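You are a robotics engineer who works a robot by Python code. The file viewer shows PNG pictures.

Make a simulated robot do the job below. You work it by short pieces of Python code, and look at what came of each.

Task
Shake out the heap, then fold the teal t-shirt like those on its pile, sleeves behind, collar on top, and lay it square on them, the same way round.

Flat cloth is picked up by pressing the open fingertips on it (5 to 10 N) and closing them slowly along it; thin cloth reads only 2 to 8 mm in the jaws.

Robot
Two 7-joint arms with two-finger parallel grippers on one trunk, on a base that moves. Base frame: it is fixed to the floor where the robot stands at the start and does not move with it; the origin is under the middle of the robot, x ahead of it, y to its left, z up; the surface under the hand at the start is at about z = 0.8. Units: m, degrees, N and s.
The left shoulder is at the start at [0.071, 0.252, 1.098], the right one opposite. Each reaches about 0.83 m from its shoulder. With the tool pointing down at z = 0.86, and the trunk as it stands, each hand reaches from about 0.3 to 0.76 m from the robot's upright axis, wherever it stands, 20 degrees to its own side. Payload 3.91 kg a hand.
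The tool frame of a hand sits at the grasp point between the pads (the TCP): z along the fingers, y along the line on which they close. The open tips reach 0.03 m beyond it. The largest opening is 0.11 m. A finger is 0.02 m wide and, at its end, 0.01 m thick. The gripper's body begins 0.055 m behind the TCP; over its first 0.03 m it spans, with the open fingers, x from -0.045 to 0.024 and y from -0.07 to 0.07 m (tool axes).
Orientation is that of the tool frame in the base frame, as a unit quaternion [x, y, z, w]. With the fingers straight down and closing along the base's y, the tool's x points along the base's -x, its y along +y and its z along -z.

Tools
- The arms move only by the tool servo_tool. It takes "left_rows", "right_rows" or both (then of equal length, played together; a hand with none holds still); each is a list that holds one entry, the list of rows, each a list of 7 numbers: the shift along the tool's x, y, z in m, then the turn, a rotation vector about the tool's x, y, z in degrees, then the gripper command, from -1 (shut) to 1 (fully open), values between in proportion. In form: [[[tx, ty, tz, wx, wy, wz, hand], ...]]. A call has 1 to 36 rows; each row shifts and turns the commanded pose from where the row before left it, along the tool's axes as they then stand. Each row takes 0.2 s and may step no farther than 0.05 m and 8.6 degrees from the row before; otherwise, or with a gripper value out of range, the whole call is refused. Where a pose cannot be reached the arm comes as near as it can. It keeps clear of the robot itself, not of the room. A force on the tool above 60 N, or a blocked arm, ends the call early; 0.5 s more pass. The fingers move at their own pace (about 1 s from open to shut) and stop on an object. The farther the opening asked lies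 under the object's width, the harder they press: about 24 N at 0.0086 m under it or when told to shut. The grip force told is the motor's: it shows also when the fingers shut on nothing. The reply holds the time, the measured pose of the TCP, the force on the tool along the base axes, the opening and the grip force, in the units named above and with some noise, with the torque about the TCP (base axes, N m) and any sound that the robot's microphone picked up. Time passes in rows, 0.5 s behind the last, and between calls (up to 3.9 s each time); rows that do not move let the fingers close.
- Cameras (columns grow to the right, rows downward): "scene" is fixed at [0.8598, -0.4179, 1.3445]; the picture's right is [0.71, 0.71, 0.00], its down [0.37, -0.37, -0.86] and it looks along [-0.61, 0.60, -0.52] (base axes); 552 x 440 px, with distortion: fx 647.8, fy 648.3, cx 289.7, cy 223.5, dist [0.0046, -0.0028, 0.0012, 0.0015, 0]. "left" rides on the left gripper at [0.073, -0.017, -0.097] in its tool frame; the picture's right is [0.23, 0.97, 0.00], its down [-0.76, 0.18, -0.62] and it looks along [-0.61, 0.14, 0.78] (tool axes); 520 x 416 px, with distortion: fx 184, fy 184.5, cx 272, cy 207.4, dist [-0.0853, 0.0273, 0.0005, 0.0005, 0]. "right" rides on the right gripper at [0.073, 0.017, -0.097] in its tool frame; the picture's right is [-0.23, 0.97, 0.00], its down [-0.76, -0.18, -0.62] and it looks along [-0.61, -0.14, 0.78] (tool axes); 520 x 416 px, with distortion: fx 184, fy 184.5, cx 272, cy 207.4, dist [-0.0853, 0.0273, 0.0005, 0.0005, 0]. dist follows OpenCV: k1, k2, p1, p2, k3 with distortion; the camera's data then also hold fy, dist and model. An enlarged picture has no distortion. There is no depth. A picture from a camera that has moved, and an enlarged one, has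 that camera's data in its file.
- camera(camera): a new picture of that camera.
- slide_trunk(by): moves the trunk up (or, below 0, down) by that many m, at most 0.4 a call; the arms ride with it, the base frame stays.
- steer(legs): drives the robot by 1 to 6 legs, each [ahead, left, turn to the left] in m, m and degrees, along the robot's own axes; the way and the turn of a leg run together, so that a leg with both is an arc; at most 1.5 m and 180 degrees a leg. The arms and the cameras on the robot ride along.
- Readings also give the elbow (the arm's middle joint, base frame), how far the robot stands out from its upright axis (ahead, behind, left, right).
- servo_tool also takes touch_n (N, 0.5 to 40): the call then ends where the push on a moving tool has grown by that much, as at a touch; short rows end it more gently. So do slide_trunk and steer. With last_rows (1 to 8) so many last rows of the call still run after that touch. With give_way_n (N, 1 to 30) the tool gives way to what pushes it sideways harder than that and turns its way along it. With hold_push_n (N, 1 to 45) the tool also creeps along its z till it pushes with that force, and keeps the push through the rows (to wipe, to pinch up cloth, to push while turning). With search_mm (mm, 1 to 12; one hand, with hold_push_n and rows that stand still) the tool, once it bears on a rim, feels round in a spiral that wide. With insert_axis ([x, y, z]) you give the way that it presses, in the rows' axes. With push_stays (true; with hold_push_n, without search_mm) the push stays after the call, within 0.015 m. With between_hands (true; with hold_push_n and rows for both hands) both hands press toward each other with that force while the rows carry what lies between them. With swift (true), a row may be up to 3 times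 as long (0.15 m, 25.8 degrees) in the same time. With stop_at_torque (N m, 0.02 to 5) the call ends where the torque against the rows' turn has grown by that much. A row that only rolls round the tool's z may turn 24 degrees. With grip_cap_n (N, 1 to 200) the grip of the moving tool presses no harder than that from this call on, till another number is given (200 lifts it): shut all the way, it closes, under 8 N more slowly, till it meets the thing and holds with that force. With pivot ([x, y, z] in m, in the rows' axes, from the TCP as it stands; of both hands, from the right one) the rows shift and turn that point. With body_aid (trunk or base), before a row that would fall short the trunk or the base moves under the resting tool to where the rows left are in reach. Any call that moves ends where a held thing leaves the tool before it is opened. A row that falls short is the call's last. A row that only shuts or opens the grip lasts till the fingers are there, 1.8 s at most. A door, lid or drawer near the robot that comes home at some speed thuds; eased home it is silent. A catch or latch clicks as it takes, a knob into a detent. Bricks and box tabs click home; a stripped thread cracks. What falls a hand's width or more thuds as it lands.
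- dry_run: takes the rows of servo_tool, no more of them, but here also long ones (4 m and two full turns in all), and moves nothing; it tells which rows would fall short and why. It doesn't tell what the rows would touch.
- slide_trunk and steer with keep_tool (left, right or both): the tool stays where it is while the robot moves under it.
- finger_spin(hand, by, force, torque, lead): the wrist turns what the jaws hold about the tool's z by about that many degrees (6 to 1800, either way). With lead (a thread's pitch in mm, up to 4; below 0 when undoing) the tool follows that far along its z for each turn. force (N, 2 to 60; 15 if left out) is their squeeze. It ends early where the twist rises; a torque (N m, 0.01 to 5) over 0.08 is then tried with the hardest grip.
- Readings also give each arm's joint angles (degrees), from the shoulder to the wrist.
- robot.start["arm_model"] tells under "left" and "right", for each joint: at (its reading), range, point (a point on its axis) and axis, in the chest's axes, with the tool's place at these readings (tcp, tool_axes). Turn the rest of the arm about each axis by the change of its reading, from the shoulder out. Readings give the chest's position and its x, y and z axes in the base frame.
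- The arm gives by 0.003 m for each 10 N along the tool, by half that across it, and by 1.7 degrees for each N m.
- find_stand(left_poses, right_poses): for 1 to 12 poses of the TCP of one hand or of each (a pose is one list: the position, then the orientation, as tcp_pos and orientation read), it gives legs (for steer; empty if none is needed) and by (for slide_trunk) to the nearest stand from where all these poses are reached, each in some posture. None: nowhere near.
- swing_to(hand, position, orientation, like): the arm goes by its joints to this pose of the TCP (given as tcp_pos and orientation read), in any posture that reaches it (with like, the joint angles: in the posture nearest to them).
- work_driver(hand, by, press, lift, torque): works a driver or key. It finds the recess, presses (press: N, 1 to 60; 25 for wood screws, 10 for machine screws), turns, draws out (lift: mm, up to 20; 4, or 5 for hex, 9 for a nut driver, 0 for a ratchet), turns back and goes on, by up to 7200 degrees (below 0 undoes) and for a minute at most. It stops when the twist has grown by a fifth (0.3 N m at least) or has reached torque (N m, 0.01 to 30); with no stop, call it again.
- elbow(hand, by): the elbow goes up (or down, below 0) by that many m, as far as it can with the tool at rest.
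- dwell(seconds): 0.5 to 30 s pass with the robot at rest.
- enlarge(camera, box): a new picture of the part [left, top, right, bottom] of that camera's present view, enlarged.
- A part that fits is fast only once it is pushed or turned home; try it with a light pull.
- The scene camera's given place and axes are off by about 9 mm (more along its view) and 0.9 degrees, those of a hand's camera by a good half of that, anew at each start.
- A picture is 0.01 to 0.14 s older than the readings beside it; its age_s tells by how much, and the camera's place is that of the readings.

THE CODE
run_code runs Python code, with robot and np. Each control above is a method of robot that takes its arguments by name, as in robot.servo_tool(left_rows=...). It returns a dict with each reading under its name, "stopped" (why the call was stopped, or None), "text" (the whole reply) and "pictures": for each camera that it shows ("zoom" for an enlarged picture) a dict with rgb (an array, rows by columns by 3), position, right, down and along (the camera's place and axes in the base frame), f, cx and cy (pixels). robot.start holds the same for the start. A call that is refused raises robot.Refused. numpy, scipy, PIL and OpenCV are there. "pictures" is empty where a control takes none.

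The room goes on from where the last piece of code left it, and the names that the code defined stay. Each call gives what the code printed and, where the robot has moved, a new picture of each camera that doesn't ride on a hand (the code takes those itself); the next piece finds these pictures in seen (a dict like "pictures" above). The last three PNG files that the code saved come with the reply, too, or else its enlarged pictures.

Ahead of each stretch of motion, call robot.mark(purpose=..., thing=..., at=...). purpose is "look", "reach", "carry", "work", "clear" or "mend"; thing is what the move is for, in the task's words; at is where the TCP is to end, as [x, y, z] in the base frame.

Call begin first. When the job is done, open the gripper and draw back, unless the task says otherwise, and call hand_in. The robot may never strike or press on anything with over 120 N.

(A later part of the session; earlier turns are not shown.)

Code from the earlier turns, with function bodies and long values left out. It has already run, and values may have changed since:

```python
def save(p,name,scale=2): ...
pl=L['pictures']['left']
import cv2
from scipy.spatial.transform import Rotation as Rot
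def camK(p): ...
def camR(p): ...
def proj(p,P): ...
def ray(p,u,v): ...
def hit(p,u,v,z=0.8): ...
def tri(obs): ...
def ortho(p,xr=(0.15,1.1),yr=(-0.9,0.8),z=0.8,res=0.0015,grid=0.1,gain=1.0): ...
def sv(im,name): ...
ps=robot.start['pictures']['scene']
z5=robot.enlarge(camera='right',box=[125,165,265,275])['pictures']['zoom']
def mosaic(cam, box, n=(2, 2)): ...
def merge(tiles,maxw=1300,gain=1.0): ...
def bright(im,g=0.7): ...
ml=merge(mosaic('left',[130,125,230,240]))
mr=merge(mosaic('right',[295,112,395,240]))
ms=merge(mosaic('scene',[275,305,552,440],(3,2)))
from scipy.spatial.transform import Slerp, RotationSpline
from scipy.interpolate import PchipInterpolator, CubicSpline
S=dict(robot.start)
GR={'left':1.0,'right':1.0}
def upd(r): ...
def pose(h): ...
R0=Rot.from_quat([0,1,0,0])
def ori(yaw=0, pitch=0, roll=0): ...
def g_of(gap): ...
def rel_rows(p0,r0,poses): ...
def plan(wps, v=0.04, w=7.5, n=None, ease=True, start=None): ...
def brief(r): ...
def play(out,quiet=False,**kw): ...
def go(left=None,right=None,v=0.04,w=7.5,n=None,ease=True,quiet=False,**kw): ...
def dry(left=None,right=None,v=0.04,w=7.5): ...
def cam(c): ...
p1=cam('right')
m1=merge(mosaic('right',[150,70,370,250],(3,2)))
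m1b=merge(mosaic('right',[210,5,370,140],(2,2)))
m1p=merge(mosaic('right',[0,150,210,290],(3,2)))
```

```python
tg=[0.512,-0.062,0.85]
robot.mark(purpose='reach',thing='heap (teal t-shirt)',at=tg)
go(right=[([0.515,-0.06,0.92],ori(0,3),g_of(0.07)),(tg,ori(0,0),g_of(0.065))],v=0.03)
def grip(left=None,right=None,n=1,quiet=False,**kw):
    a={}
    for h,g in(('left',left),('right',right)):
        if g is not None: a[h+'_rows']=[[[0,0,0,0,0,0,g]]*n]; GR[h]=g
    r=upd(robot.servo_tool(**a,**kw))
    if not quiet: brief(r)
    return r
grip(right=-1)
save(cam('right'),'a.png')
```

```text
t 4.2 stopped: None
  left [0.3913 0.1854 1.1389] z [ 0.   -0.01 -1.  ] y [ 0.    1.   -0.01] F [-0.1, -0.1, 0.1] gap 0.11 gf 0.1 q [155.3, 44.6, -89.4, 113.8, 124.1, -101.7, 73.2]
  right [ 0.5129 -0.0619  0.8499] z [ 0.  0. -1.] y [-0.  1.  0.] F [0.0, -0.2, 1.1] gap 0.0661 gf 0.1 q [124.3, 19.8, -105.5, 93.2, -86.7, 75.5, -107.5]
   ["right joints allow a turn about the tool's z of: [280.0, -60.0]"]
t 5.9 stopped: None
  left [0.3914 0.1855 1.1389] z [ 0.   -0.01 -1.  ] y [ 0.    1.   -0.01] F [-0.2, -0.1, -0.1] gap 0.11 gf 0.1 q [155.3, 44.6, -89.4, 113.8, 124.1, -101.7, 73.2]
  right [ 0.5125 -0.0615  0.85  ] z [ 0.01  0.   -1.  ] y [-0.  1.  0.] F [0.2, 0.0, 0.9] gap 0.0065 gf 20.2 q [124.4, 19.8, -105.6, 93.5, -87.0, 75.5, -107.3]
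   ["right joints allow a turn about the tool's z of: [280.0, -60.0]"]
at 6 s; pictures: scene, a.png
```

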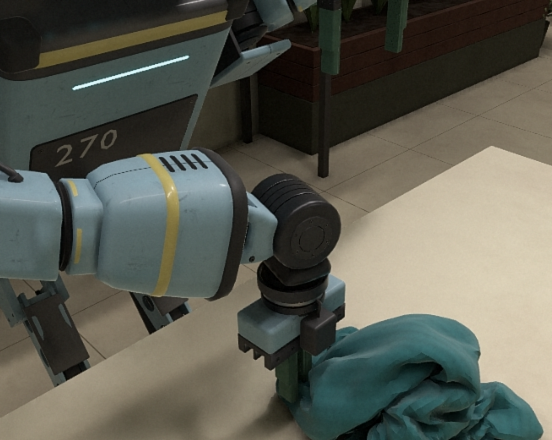

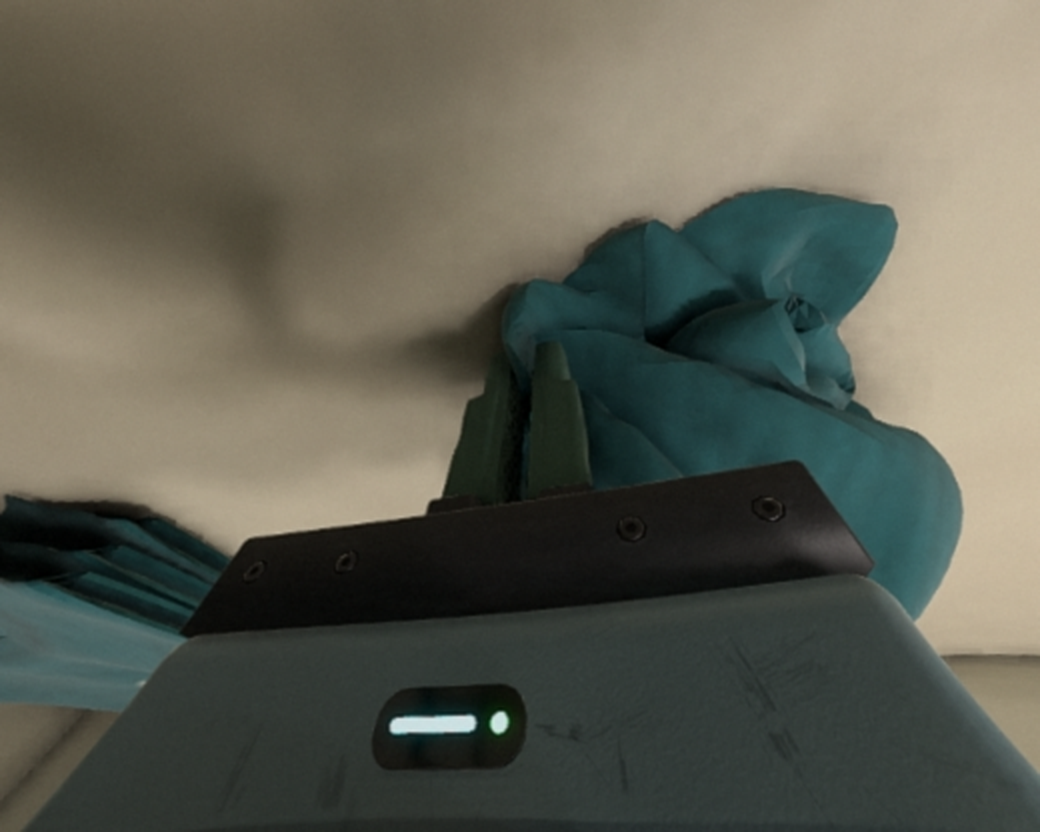

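```python
Rw=[([0.53,-0.06,1.05],ori(8,12),-1),([0.55,-0.06,1.35],ori(30,55),-1),([0.55,-0.05,1.62],ori(45,90),-1)]
Lw=[([0.40,0.25,1.14],ori(-10,12),1),([0.42,0.30,1.13],ori(-45,45),1),([0.44,0.30,1.12],ori(-68,68),1)]
r=dry(left=Lw,right=Rw)
if 'every row' in r['text']:
    robot.mark(purpose='work',thing='heap (teal t-shirt): lift to shake out',at=Rw[-1][0])
    go(left=Lw,right=Rw,v=0.045)
    pl2=cam('left'); pr2=cam('right'); save(pl2,'a.png'); save(pr2,'b.png')
```

```text
21 rows: right hand would fall short: row 20, 21 (row 20: joint 7 at its end (1 is at the shoulder); short by 0.015 m and 2.0 degrees; another posture of the arm reaches the last pose; with body_aid the robot looks for a place from which the rows are in reach)
at 6 s; pictures: scene
```

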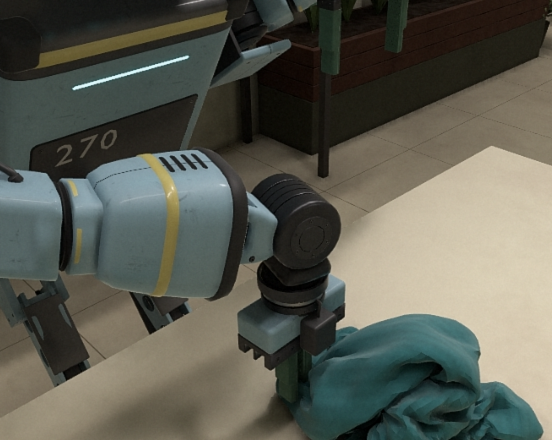

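```python
AM=robot.start['arm_model']
def chest(): return np.array(S['chest position']),np.array(S['chest axes']).T
def fk(h,q,ch=None,full=False):
    m=AM[h]; Rm=np.eye(3); t=np.zeros(3); pts=[];axs=[]
    for i in range(7):
        a=np.array(m['axis'][i]); a=a/np.linalg.norm(a); p=np.array(m['point'][i])
        pts.append(Rm@p+t); axs.append(Rm@a)
        Ri=Rot.from_rotvec(a*np.radians(q[i]-m['at'][i])).as_matrix()
        t=t+Rm@(p-Ri@p); Rm=Rm@Ri
    c,C=chest() if ch is None else ch
    P=c+C@(Rm@np.array(m['tcp'])+t); Rt=Rot.from_matrix(C@Rm@np.array(m['tool_axes']).T)
    if full: return P,Rt,np.array([c+C@p for p in pts]),np.array([C@a for a in axs])
    return P,Rt
print(fk('right',S['right_joint angles'])[0],S['right_tcp_pos'])
from scipy.optimize import least_squares
def ik(h,P,Rt,q0=None,ch=None,wq=0.0003):
    q0=np.array(S[h+'_joint angles'] if q0 is None else q0,float); rg=np.array(AM[h]['range'])
    def f(q):
        p,r=fk(h,q,ch); return np.concatenate([(p-P)*10,(r*Rt.inv()).as_rotvec()*2,wq*(q-q0)])
    s=least_squares(f,np.clip(q0,rg[:,0]+2.1,rg[:,1]-2.1),bounds=(rg[:,0]+2,rg[:,1]-2),x_scale=30)
    p,r=fk(h,s.x,ch); return s.x,np.linalg.norm(p-P),np.degrees((r*Rt.inv()).magnitude())
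def iktrack(h,wps,ch=None,q=None,start=None):
    out=plan({h:wps},start=start)[h]
    for i,(p,r,g) in enumerate(out):
        q,e,a=ik(h,p,r,q,ch)
        if i%4==0 or i==len(out)-1: print(i,np.round(p,2),np.round(q),round(e,3),round(a,1))
    return q
for yaw,pit,rl in((45,60,0),(70,70,0),(20,65,0),(45,75,20)):
    Rw=[([0.53,-0.06,1.05],ori(8,12),-1),([0.55,-0.06,1.35],ori(yaw*.6,pit*.6,rl*.6),-1),([0.55,-0.05,1.62],ori(yaw,pit,rl),-1)]
    print(yaw,pit,rl); dry(right=Rw); iktrack('right',Rw)
```

```text
[ 0.51261391 -0.06153267  0.85022559] [0.5125, -0.0615, 0.85]
45 60 0
21 rows: right hand would fall short: row 17, 18, 19, 20, 21 (row 17: joint 7 at its end (1 is at the shoulder); short by 0.03 m and 3.0 degrees; the last pose is in reach with the trunk moved by 0.15 m; with body_aid the robot looks for a place from which the rows are in reach)
0 [ 0.51 -0.06  0.87] [ 126.   20. -105.   95.  -86.   77. -108.] 0.0 0.0
4 [ 0.53 -0.06  1.03] [ 140.   22.  -96.   95.  -81.   85. -114.] 0.0 0.0
8 [ 0.54 -0.06  1.18] [ 151.   22.  -88.   87.  -78.   90. -129.] 0.0 0.0
12 [ 0.55 -0.06  1.34] [ 161.   17.  -81.   66.  -77.   93. -150.] 0.0 0.0
16 [ 0.55 -0.06  1.5 ] [ 167.    5.  -60.   36.  -90.   94. -170.] 0.011 3.7
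20 [ 0.55 -0.05  1.62] [ 168.    3.  -44.   34. -102.   82. -170.] 0.048 15.1
70 70 0
21 rows: right hand would fall short: row 15, 16, 17, 18, 19, 20, 21 (row 15: joint 7 at its end (1 is at the shoulder); short by 0.008 m and 1.0 degrees; no clear posture reaches the last pose from here; it does with the base 0.1 m ahead and 0.0 to the left and the trunk moved by 0.15; with body_aid the robot looks for a place from which the rows are in reach)
0 [ 0.51 -0.06  0.87] [ 126.   20. -105.   95.  -86.   77. -108.] 0.0 0.0
4 [ 0.53 -0.06  1.03] [ 140.   22.  -96.   95.  -81.   85. -114.] 0.0 0.0
8 [ 0.54 -0.06  1.18] [ 150.   24.  -86.   89.  -79.   87. -135.] 0.0 0.0
12 [ 0.55 -0.06  1.34] [ 157.   22.  -76.   71.  -75.   86. -162.] 0.0 0.0
16 [ 0.55 -0.06  1.5 ] [ 155.   12.  -45.   54.  -90.   88. -170.] 0.024 9.9
20 [ 0.55 -0.05  1.62] [ 160.    9.  -39.   46.  -90.   74. -170.] 0.056 22.3
20 65 0
21 rows: right hand would fall short: row 18, 19, 20, 21 (row 18: the arm would meet the robot's body; short by 0.031 m and 3.0 degrees; the last pose is in reach with the trunk moved by 0.1 m; with body_aid the robot looks for a place from which the rows are in reach)
0 [ 0.51 -0.06  0.87] [ 126.   20. -105.   95.  -86.   77. -108.] 0.0 0.0
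4 [ 0.53 -0.06  1.03] [ 140.   22.  -96.   95.  -81.   85. -114.] 0.0 0.0
8 [ 0.54 -0.06  1.18] [ 153.   21.  -89.   87.  -80.   90. -122.] 0.0 0.0
12 [ 0.55 -0.06  1.34] [ 164.   16.  -85.   69.  -82.   93. -135.] 0.0 0.0
16 [ 0.55 -0.06  1.5 ] [ 168.   -1.  -56.   33. -110.   98. -159.] 0.0 0.0
20 [ 0.55 -0.05  1.62] [ 168.   -9.  -13.   28. -153.   89. -170.] 0.032 8.8
45 75 20
21 rows: right hand would fall short: row 19, 20, 21 (row 19: joint 1 at its end (1 is at the shoulder); short by 0.016 m and 2.0 degrees; the last pose is in reach with the trunk moved by 0.15 m; with body_aid the robot looks for a place from which the rows are in reach)
0 [ 0.51 -0.06  0.87] [ 126.   20. -105.   95.  -86.   77. -108.] 0.0 0.0
4 [ 0.53 -0.06  1.03] [ 140.   22.  -96.   95.  -81.   85. -114.] 0.0 0.0
8 [ 0.54 -0.06  1.18] [ 151.   24.  -88.   90.  -80.   86. -122.] 0.0 0.0
12 [ 0.55 -0.06  1.34] [ 161.   22.  -80.   76.  -82.   84. -133.] 0.0 0.0
16 [ 0.55 -0.06  1.5 ] [ 168.   13.  -72.   48.  -79.   79. -151.] 0.0 0.0
20 [ 0.55 -0.05  1.62] [ 168.   -6.   -1.   21. -139.   81. -170.] 0.018 4.8
at 6 s; pictures: scene
```

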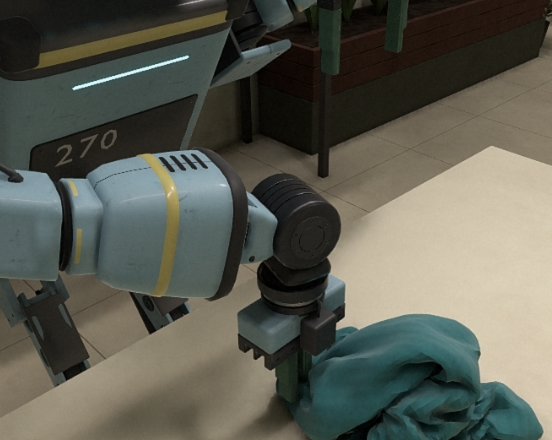

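```python
for yaw,pit,rl in((45,95,45),(45,100,70),(35,100,30)):
    Rw=[([0.53,-0.06,1.05],ori(8,12,8),-1),([0.54,-0.06,1.35],ori(yaw*.6,pit*.6,rl*.6),-1),([0.53,-0.05,1.62],ori(yaw,pit,rl),-1)]
    print(yaw,pit,rl); r=dry(left=Lw,right=Rw)
    if 'every row' in r['text']:
        robot.mark(purpose='work',thing='heap (teal t-shirt): lift to shake out',at=Rw[-1][0])
        go(left=Lw,right=Rw,v=0.045)
        pl2=cam('left'); pr2=cam('right'); save(pl2,'a.png'); save(pr2,'b.png')
        break
```

```text
45 95 45
21 rows: every row is in reach
t 10.4 stopped: None
  left [0.4407 0.3003 1.12  ] z [ 0.35 -0.86 -0.37] y [0.93 0.37 0.  ] F [1.0, 0.7, 0.4] gap 0.11 gf 0.0 q [133.2, 89.5, -86.2, 118.1, 144.7, -52.6, -49.1]
  right [ 0.532  -0.0504  1.6204] z [0.71 0.7  0.08] y [-0.54  0.46  0.71] F [0.3, -1.6, -0.1] gap 0.0059 gf 18.7 q [162.9, 12.3, -52.1, 49.1, -94.2, 56.5, -125.1]
   ["left joints allow a turn about the tool's z of: [120.0, -220.0]", "right joints allow a turn about the tool's z of: [300.0, -40.0]"]
at 11 s; pictures: scene, a.png, b.png
```

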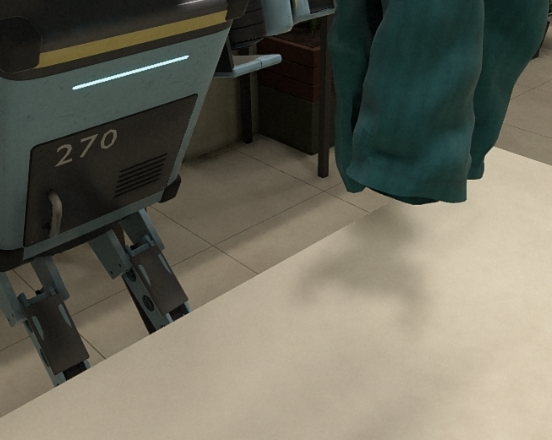

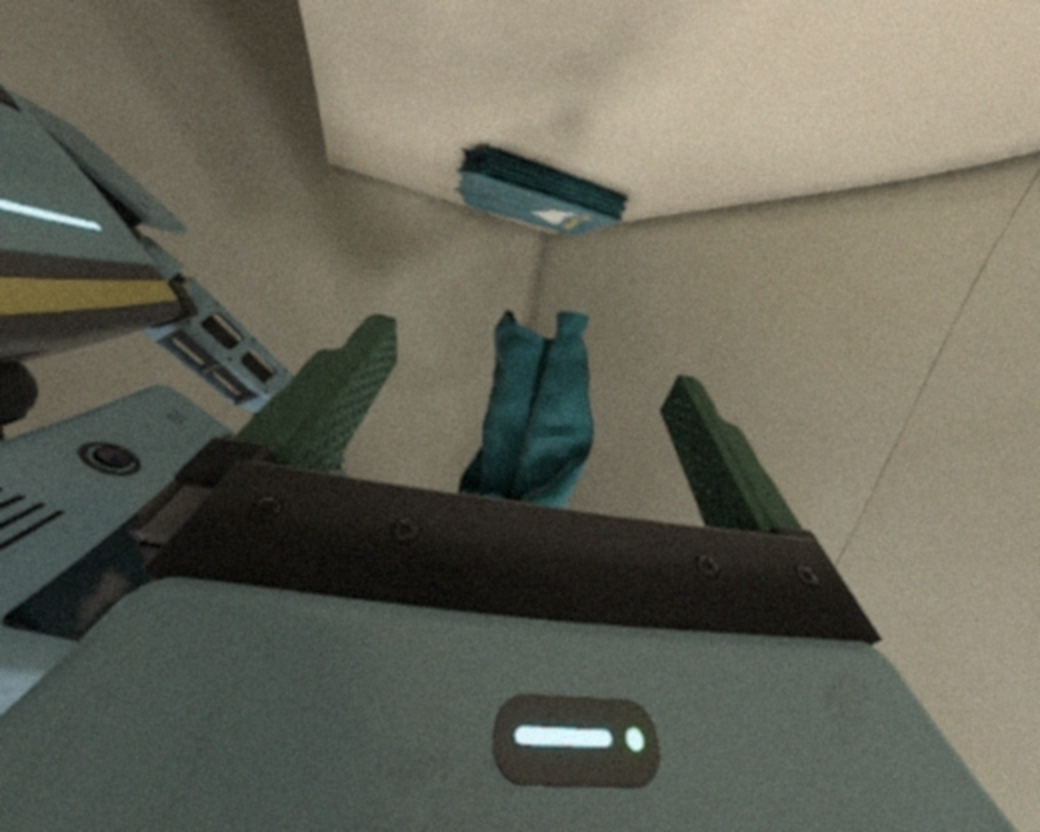

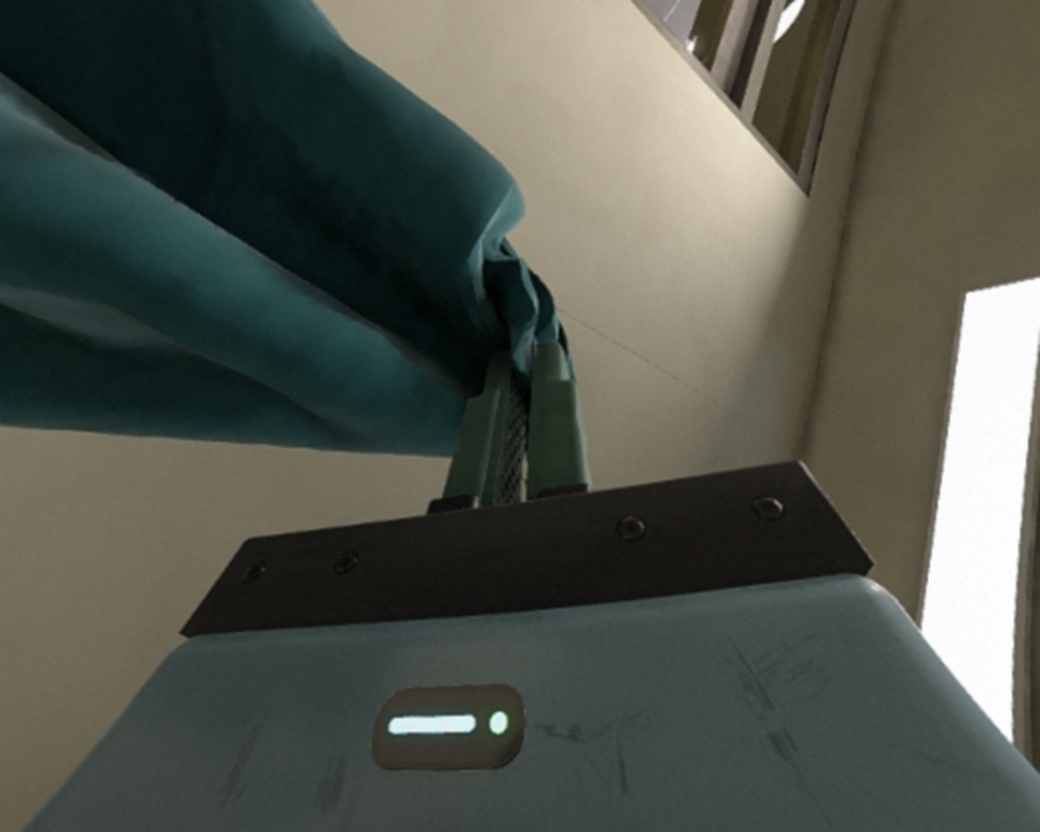

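```python
def upright(p,target=None,f=None,size=(900,900),up=(0,0,1)):
    # the same picture through a virtual camera at the same place, level, looking at target
    o=np.array(p['position']); a=np.array(p['along']) if target is None else np.array(target)-o; a=a/np.linalg.norm(a)
    r=np.cross(a,up); r/=np.linalg.norm(r); d=np.cross(a,r); f=f or p['f']; W,H=size
    u,v=np.meshgrid(np.arange(W)-W/2,np.arange(H)-H/2)
    P=o+a+u.reshape(-1,1)/f*r+v.reshape(-1,1)/f*d
    uv=proj(p,P).astype(np.float32)
    im=cv2.remap(p['rgb'],uv[:,0].reshape(H,W),uv[:,1].reshape(H,W),cv2.INTER_CUBIC)
    return dict(position=o,right=r,down=d,along=a,f=f,cx=W/2,cy=H/2,rgb=im)
a=merge(mosaic('scene',[320,0,552,220],(2,2)),1000)
b=upright(merge(mosaic('left',[220,145,310,260],(2,2))),[0.55,-0.03,1.15],1400,(700,900))
sv(bright(a['rgb'],0.55),'a.png'); sv(bright(b['rgb'],0.55),'b.png')
mp2=merge(mosaic('left',[222,62,322,125],(2,1))); sv(bright(mp2['rgb']),'c.png')
```

```text
at 13 s; pictures: a.png, b.png, c.png
```

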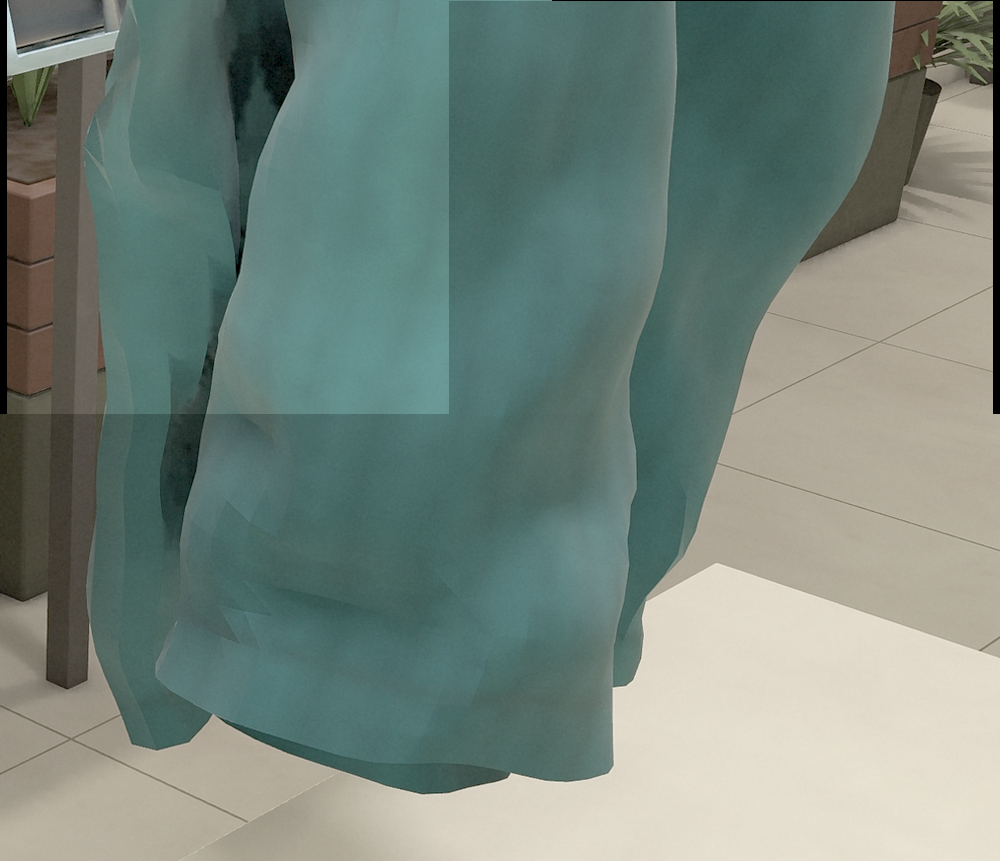

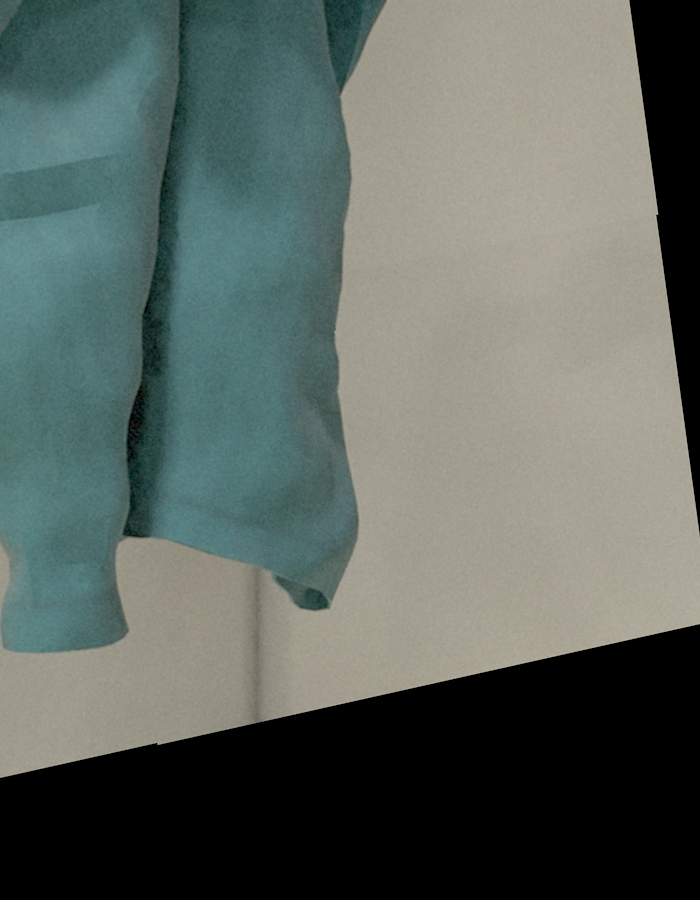

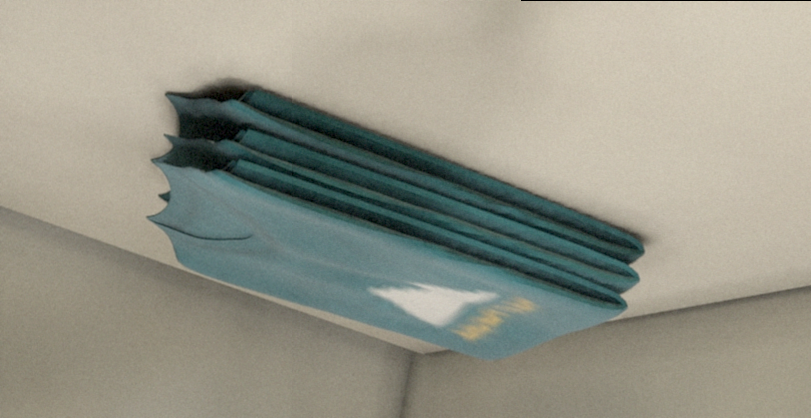

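```python
pl3=cam('left'); ps3=cam('scene')
a=merge([robot.enlarge(camera='scene',box=[300,0,552,220])['pictures']['zoom']],1000)
b=upright(merge(mosaic('left',[205,135,320,260],(2,2))),[0.58,-0.03,1.15],1200,(800,800))
sv(bright(cv2.resize(a['rgb'],None,fx=2,fy=2,interpolation=cv2.INTER_CUBIC),0.55),'a.png'); sv(bright(b['rgb'],0.55),'b.png'); save(pl3,'c.png')
```

```text
at 13 s; pictures: a.png, b.png, c.png
```

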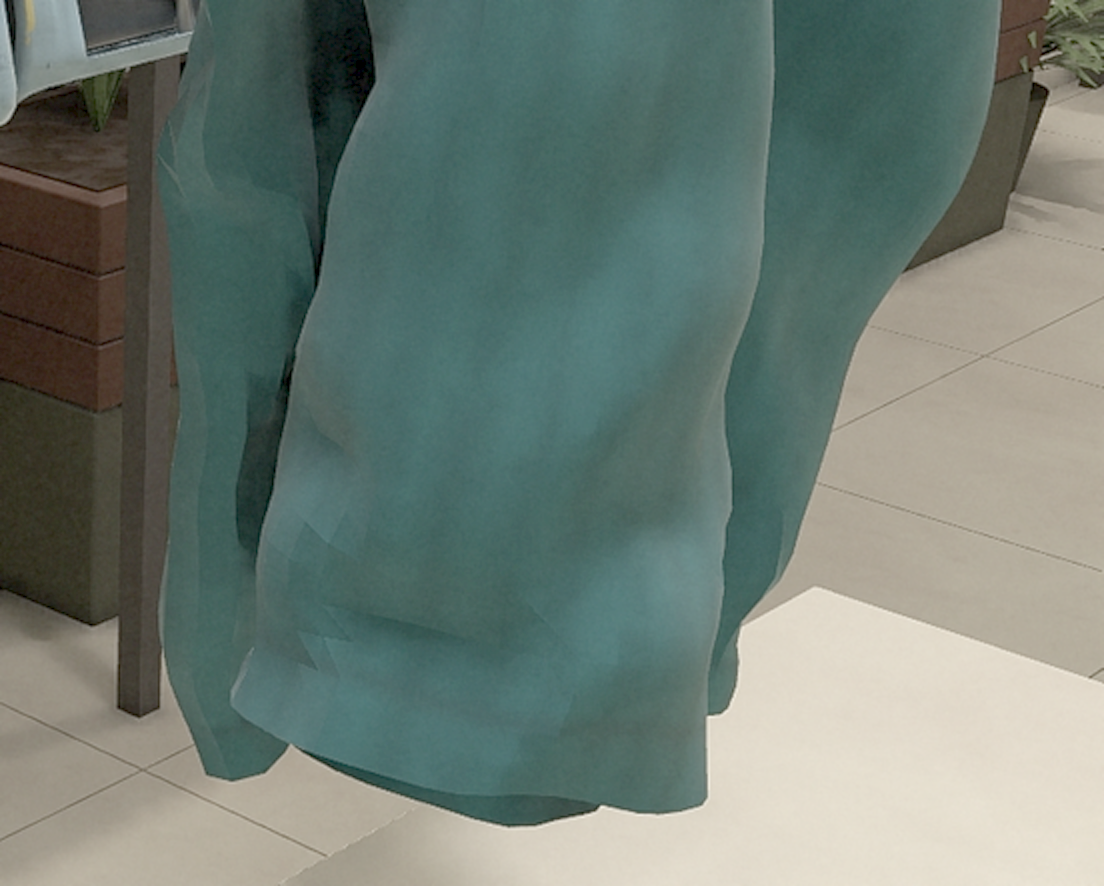

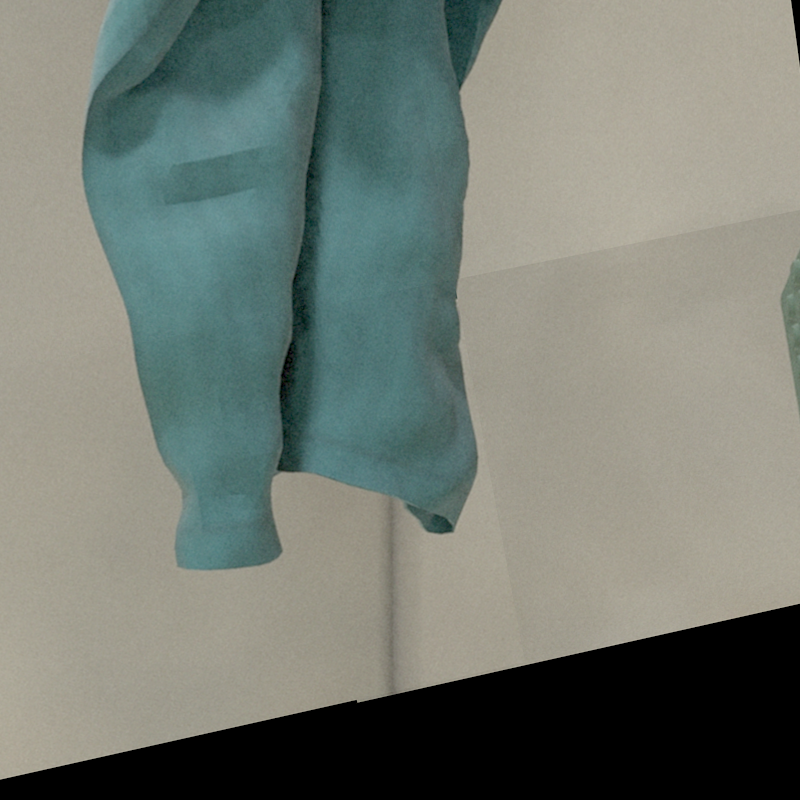

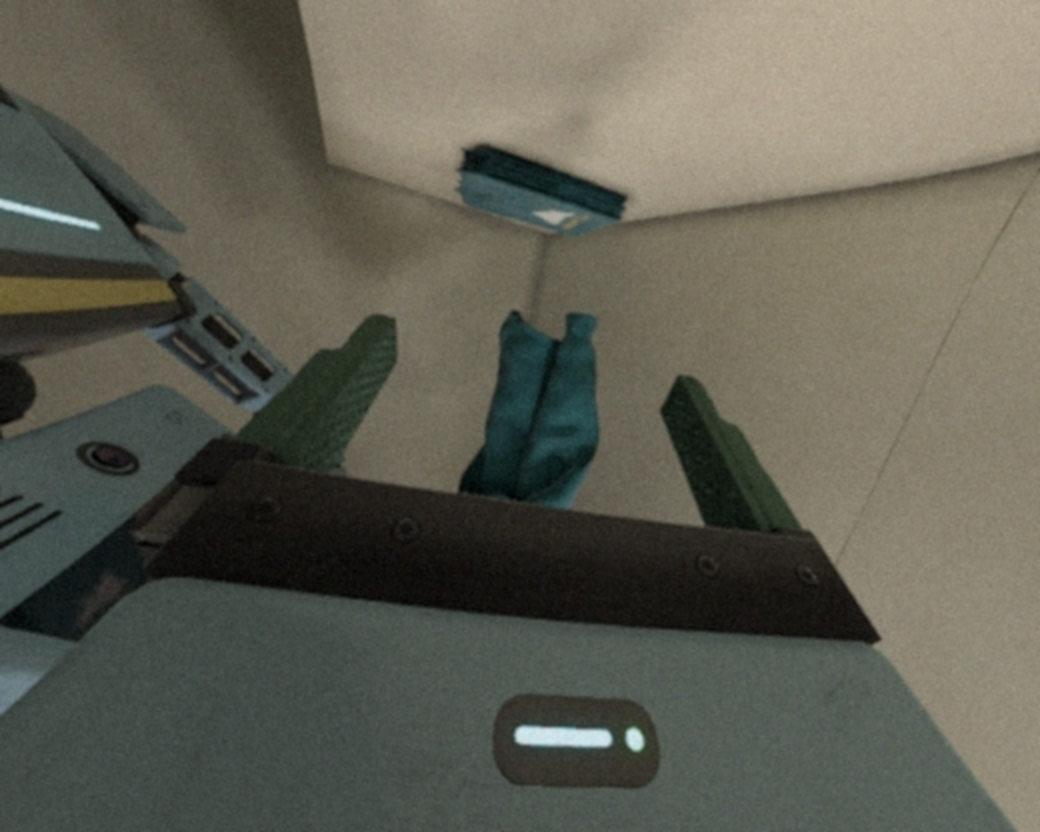

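```python
print('A',tri([(b,230,566),(a,720/2,712/2)]))
print('B',tri([(b,440,530),(a,235/2,778/2)]))
print('tip1',tri([(mp2,152,159),(m1p,88,169),(z5,198,117)]))
print('tip2',tri([(mp2,147,218),(z5,61,177)]))
print('nl',tri([(mp2,215,170),(m1p,355,218)]))
print('nr',tri([(mp2,178,262),(z5,34,238)]))
print('peak',tri([(mp2,367,288),(m1p,541,570),(z5,252,307)]))
print('bottom tip1',tri([(mp2,167,94),(m1p,231,85),(z5,232,87)]))
print('bottom hem',tri([(mp2,252,91),(m1p,543,150),(z5,331,111)]))
print('bottom far',tri([(mp2,645,245),(m1p,1119,570)]))
print('mid far',tri([(mp2,640,278),(m1p,1114,603)]))
for zz in (0.85,0.86,0.87):
    print(zz,[np.round(hit(mp2,*uv,zz),3) for uv in((215,170),(178,262),(627,305),(495,360))])
```

```text
A (array([0.60891925, 0.05003789, 1.08499132]), [0.0014, 0.0014])
B (array([ 0.57688325, -0.06964983,  1.10033866]), [0.0028, 0.0028])
tip1 (array([ 0.54096316, -0.43538762,  0.84848137]), [0.0089, 0.0076, 0.0047])
tip2 (array([ 0.56809592, -0.5702619 ,  0.85679138]), [0.0081, 0.0081])
nl (array([ 0.5583436 , -0.32337821,  0.87873718]), [0.0049, 0.0049])
nr (array([ 0.61082685, -0.62197035,  0.86973626]), [0.0072, 0.0072])
peak (array([ 0.74063986, -0.49982879,  0.8595248 ]), [0.0131, 0.0084, 0.0057])
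bottom tip1 (array([ 0.54142993, -0.42282452,  0.81158976]), [0.0096, 0.0074, 0.0052])
bottom hem (array([ 0.58192659, -0.3577973 ,  0.81098263]), [0.0095, 0.0069, 0.0062])
bottom far (array([ 0.88612554, -0.31825648,  0.81153571]), [0.0087, 0.0087])
mid far (array([ 0.88609563, -0.31533196,  0.83326046]), [0.0103, 0.0103])
0.85 [array([ 0.589, -0.424,  0.85 ]), array([ 0.643, -0.732,  0.85 ]), array([ 0.914, -0.353,  0.85 ]), array([ 0.985, -0.675,  0.85 ])]
0.86 [array([ 0.58 , -0.389,  0.86 ]), array([ 0.632, -0.685,  0.86 ]), array([ 0.891, -0.321,  0.86 ]), array([ 0.96, -0.63,  0.86])]
0.87 [array([ 0.571, -0.355,  0.87 ]), array([ 0.621, -0.637,  0.87 ]), array([ 0.869, -0.289,  0.87 ]), array([ 0.935, -0.585,  0.87 ])]
at 13 s; pictures: none, as the robot has not moved
```

```python
def epi(src,uvs,dst,ds=np.arange(0.30,0.75,0.05),name='a.png',g=0.55,scale=1):
    im=bright(dst['rgb'],g).copy()
    if scale!=1: im=cv2.resize(im,None,fx=scale,fy=scale,interpolation=cv2.INTER_CUBIC)
    cols=[(255,0,0),(255,255,0),(0,255,0),(255,0,255),(0,128,255),(255,128,0),(255,255,255)]
    for k,(u,v) in enumerate(uvs):
        r=ray(src,u,v); P=np.array([src['position']+r*d for d in ds]); q=proj(dst,P)*scale
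        for i in range(len(ds)):
            c=tuple(int(x) for x in q[i]); cv2.circle(im,c,2,cols[k%7],-1); cv2.putText(im,'%.2f'%ds[i],c,0,0.35,cols[k%7],1)
            if i: cv2.line(im,tuple(int(x) for x in q[i-1]),c,cols[k%7],1)
    sv(im,name)
epi(a,[(705/2,805/2),(233/2,700/2),(510/2,826/2),(235/2,778/2),(720/2,712/2)],b)
epi(b,[(178,567),(281,555),(280,470),(400,497),(453,530),(478,455)],a,name='b.png',scale=2)
```

```text
at 13 s; pictures: a.png, b.png
```

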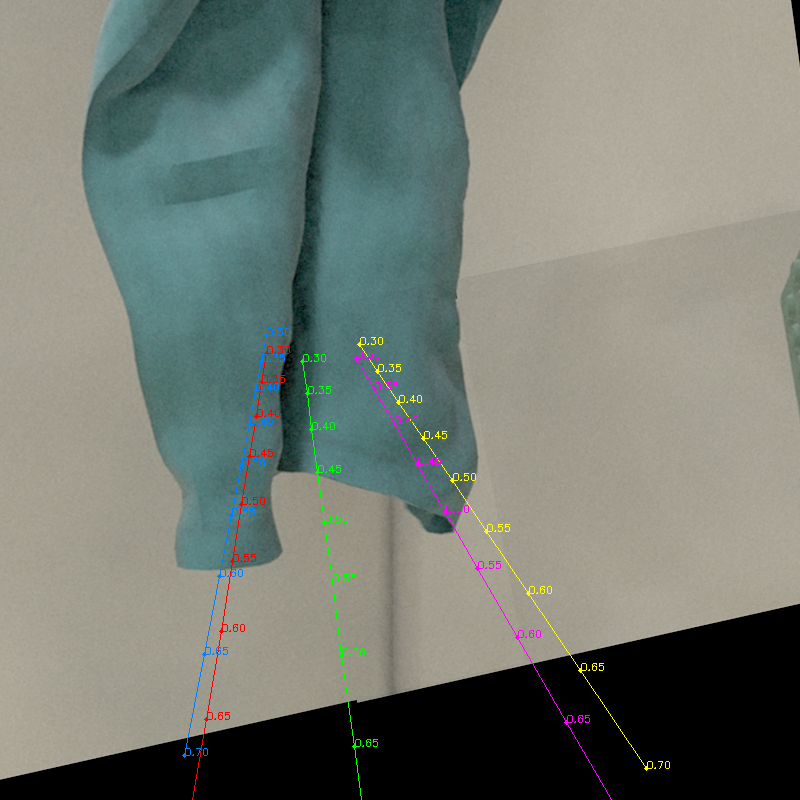

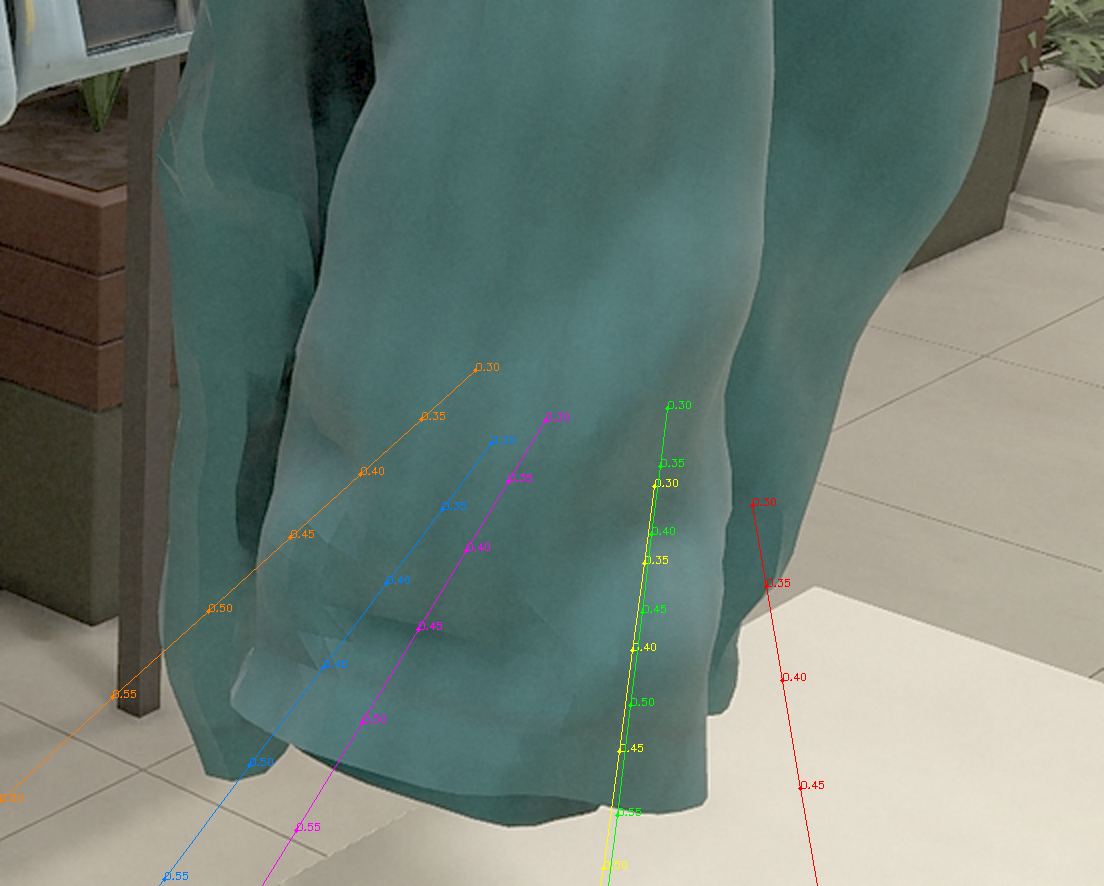

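```python
A=np.array([0.609,0.05,1.10])
oA=ori(-58,115,0); zA=oA.apply([0,0,1])
pre=A-0.12*zA
Lw=[(pre,oA,g_of(0.075))]
r=dry(left=Lw+[(A,oA,0)]); iktrack('left',Lw+[(A,oA,0)])
if 'every row' in r['text']:
    robot.mark(purpose='reach',thing='teal t-shirt: lowest corner',at=list(pre))
    go(left=Lw)
    robot.dwell(seconds=0.5)
```

```text
11 rows: every row is in reach
0 [0.45 0.29 1.11] [131.  89. -88. 119. 148. -46. -54.] 0.0 0.0
4 [0.52 0.2  1.05] [ 63.  63. -36. 119. 162. -19. -89.] 0.0 0.0
8 [0.59 0.08 1.07] [ 70.  34. -40. 105. 157. -12. -99.] 0.0 0.0
10 [0.61 0.05 1.1 ] [ 78.  29. -45. 100. 157.  -9. -98.] 0.0 0.0
t 16.3 stopped: None
  left [0.5507 0.1422 1.0485] z [ 0.49 -0.76  0.42] y [ 0.84  0.54 -0.  ] F [1.7, 1.1, 0.8] gap 0.074 gf 0.0 q [55.6, 37.8, -26.7, 111.6, 148.4, -18.6, -91.5]
  right [ 0.532  -0.0501  1.6194] z [0.71 0.7  0.08] y [-0.54  0.46  0.71] F [0.1, -1.7, 0.0] gap 0.0059 gf 19.0 q [162.3, 12.7, -51.8, 50.3, -95.0, 56.2, -124.3]
   ["left joints allow a turn about the tool's z of: [110.0, -270.0]"]
at 17 s; pictures: scene
```

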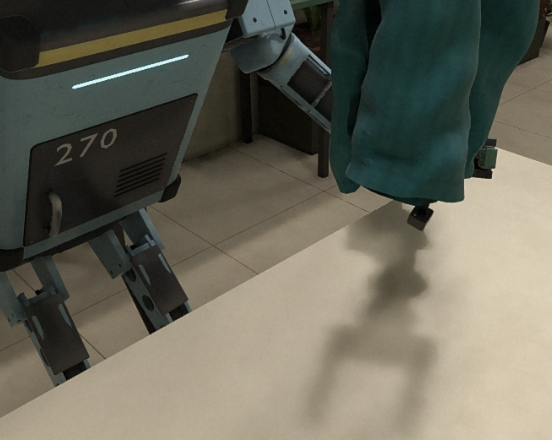

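```python
pl4=cam('left')
b4=upright(merge(mosaic('left',[190,70,350,260],(2,3))),[0.6,0.0,1.22],900,(900,1000))
sv(bright(b4['rgb'],0.6),'a.png'); save(pl4,'b.png')
a4=robot.enlarge(camera='scene',box=[400,110,530,230])['pictures']['zoom']; sv(bright(a4['rgb']),'c.png')
```

```text
at 17 s; pictures: a.png, b.png, c.png
```

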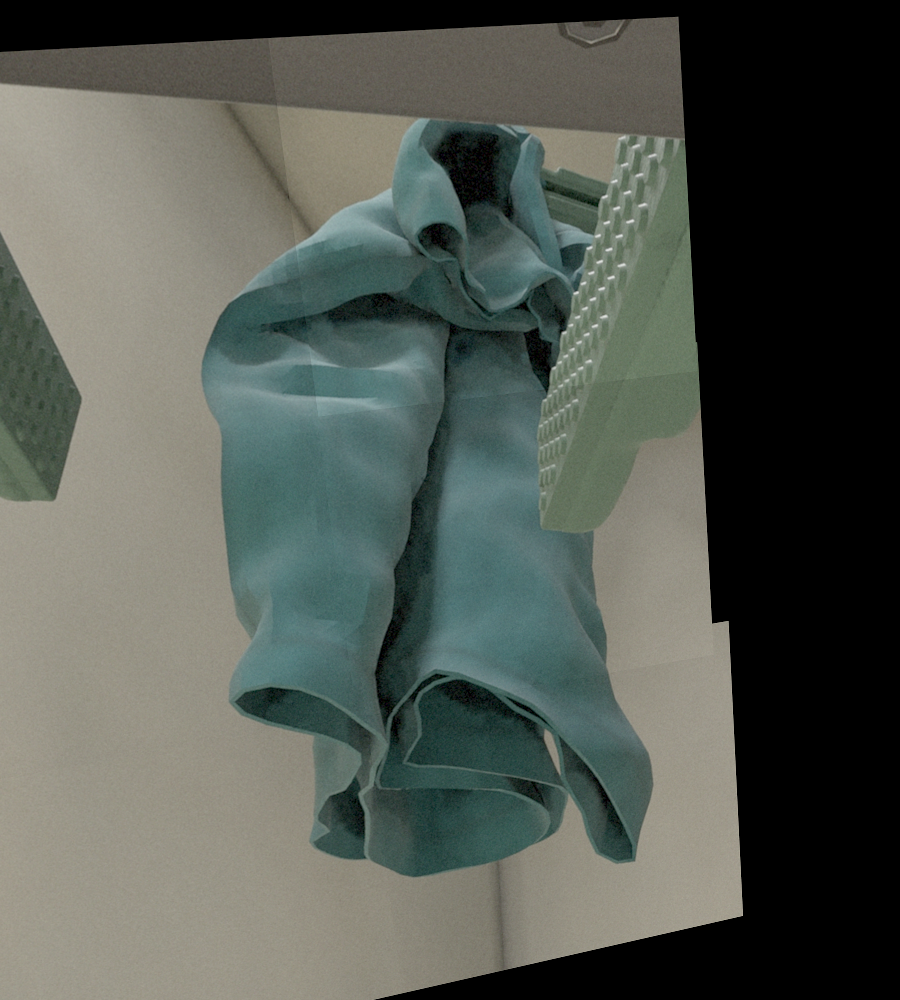

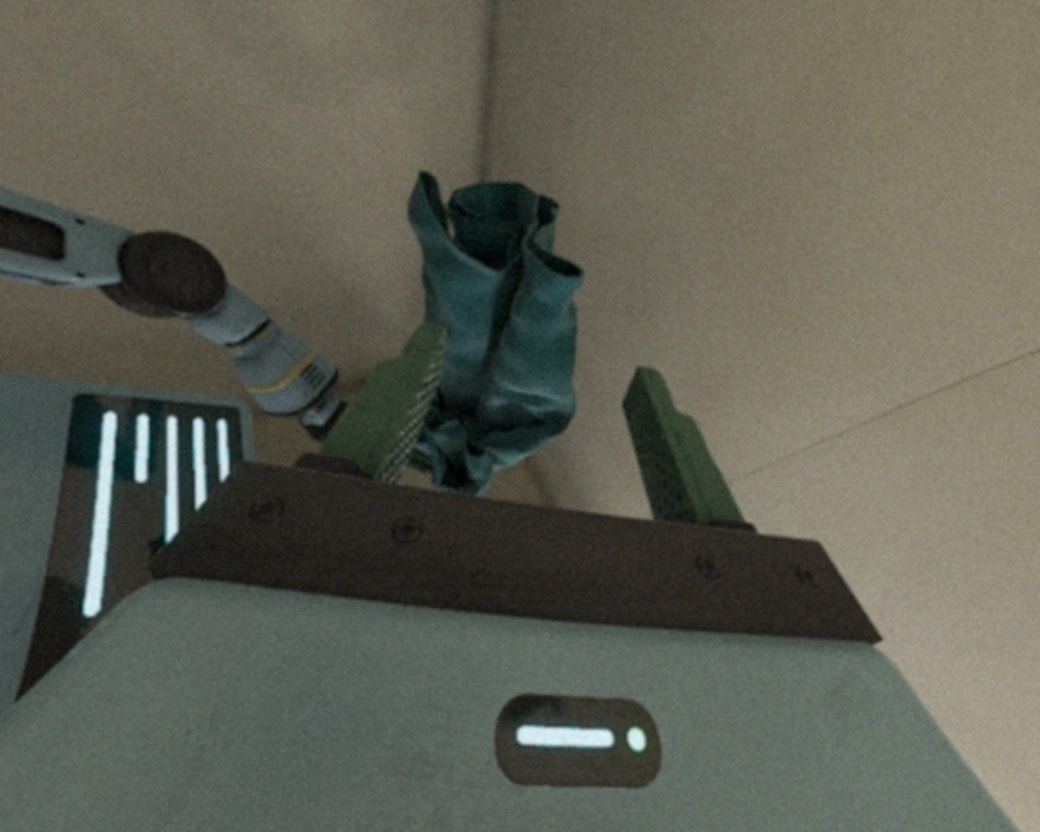

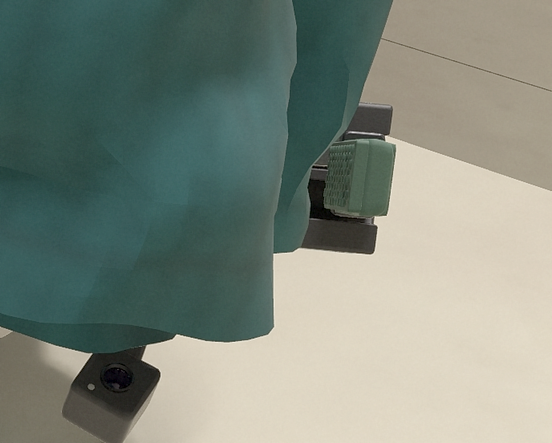

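```python
b5=upright(merge(mosaic('left',[200,195,270,255],(2,2))),b4['position']+ray(b4,480,240),2400,(900,800))
sv(bright(b5['rgb'],0.55),'a.png')
b6=upright(merge(mosaic('left',[198,80,298,150],(2,2))),b4['position']+ray(b4,440,770),2000,(1100,700))
sv(bright(b6['rgb'],0.55),'b.png')
for uv in((440,240),(490,305),(470,125),(215,350)):
    r_=ray(b4,*uv); print(uv,[np.round(b4['position']+r_*d,3) for d in(0.35,0.4,0.45,0.5,0.55)])
print(tri([(b4,232,698),(b,178,567)]),tri([(b4,633,860),(b,440,532)]),tri([(b4,204,365),(b,84,150)]))
save(cam('right'),'c.png')
```

```text
(440, 240) [array([0.564, 0.076, 1.27 ]), array([0.573, 0.061, 1.317]), array([0.581, 0.046, 1.364]), array([0.59 , 0.031, 1.411]), array([0.598, 0.016, 1.458])]
(490, 305) [array([0.558, 0.048, 1.261]), array([0.565, 0.029, 1.306]), array([0.573, 0.01 , 1.352]), array([ 0.58 , -0.009,  1.398]), array([ 0.588, -0.028,  1.443])]
(470, 125) [array([0.537, 0.105, 1.282]), array([0.542, 0.094, 1.33 ]), array([0.546, 0.083, 1.379]), array([0.551, 0.072, 1.427]), array([0.555, 0.061, 1.476])]
(215, 350) [array([0.653, 0.086, 1.244]), array([0.675, 0.073, 1.287]), array([0.696, 0.059, 1.33 ]), array([0.717, 0.045, 1.374]), array([0.738, 0.032, 1.417])]
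(array([0.62377262, 0.06029438, 1.08406488]), [0.0019, 0.0019]) (array([ 0.57428162, -0.06428865,  1.09740048]), [0.0029, 0.0029]) (array([0.64899475, 0.0872648 , 1.22623316]), [0.0029, 0.0029])
at 17 s; pictures: a.png, b.png, c.png
```

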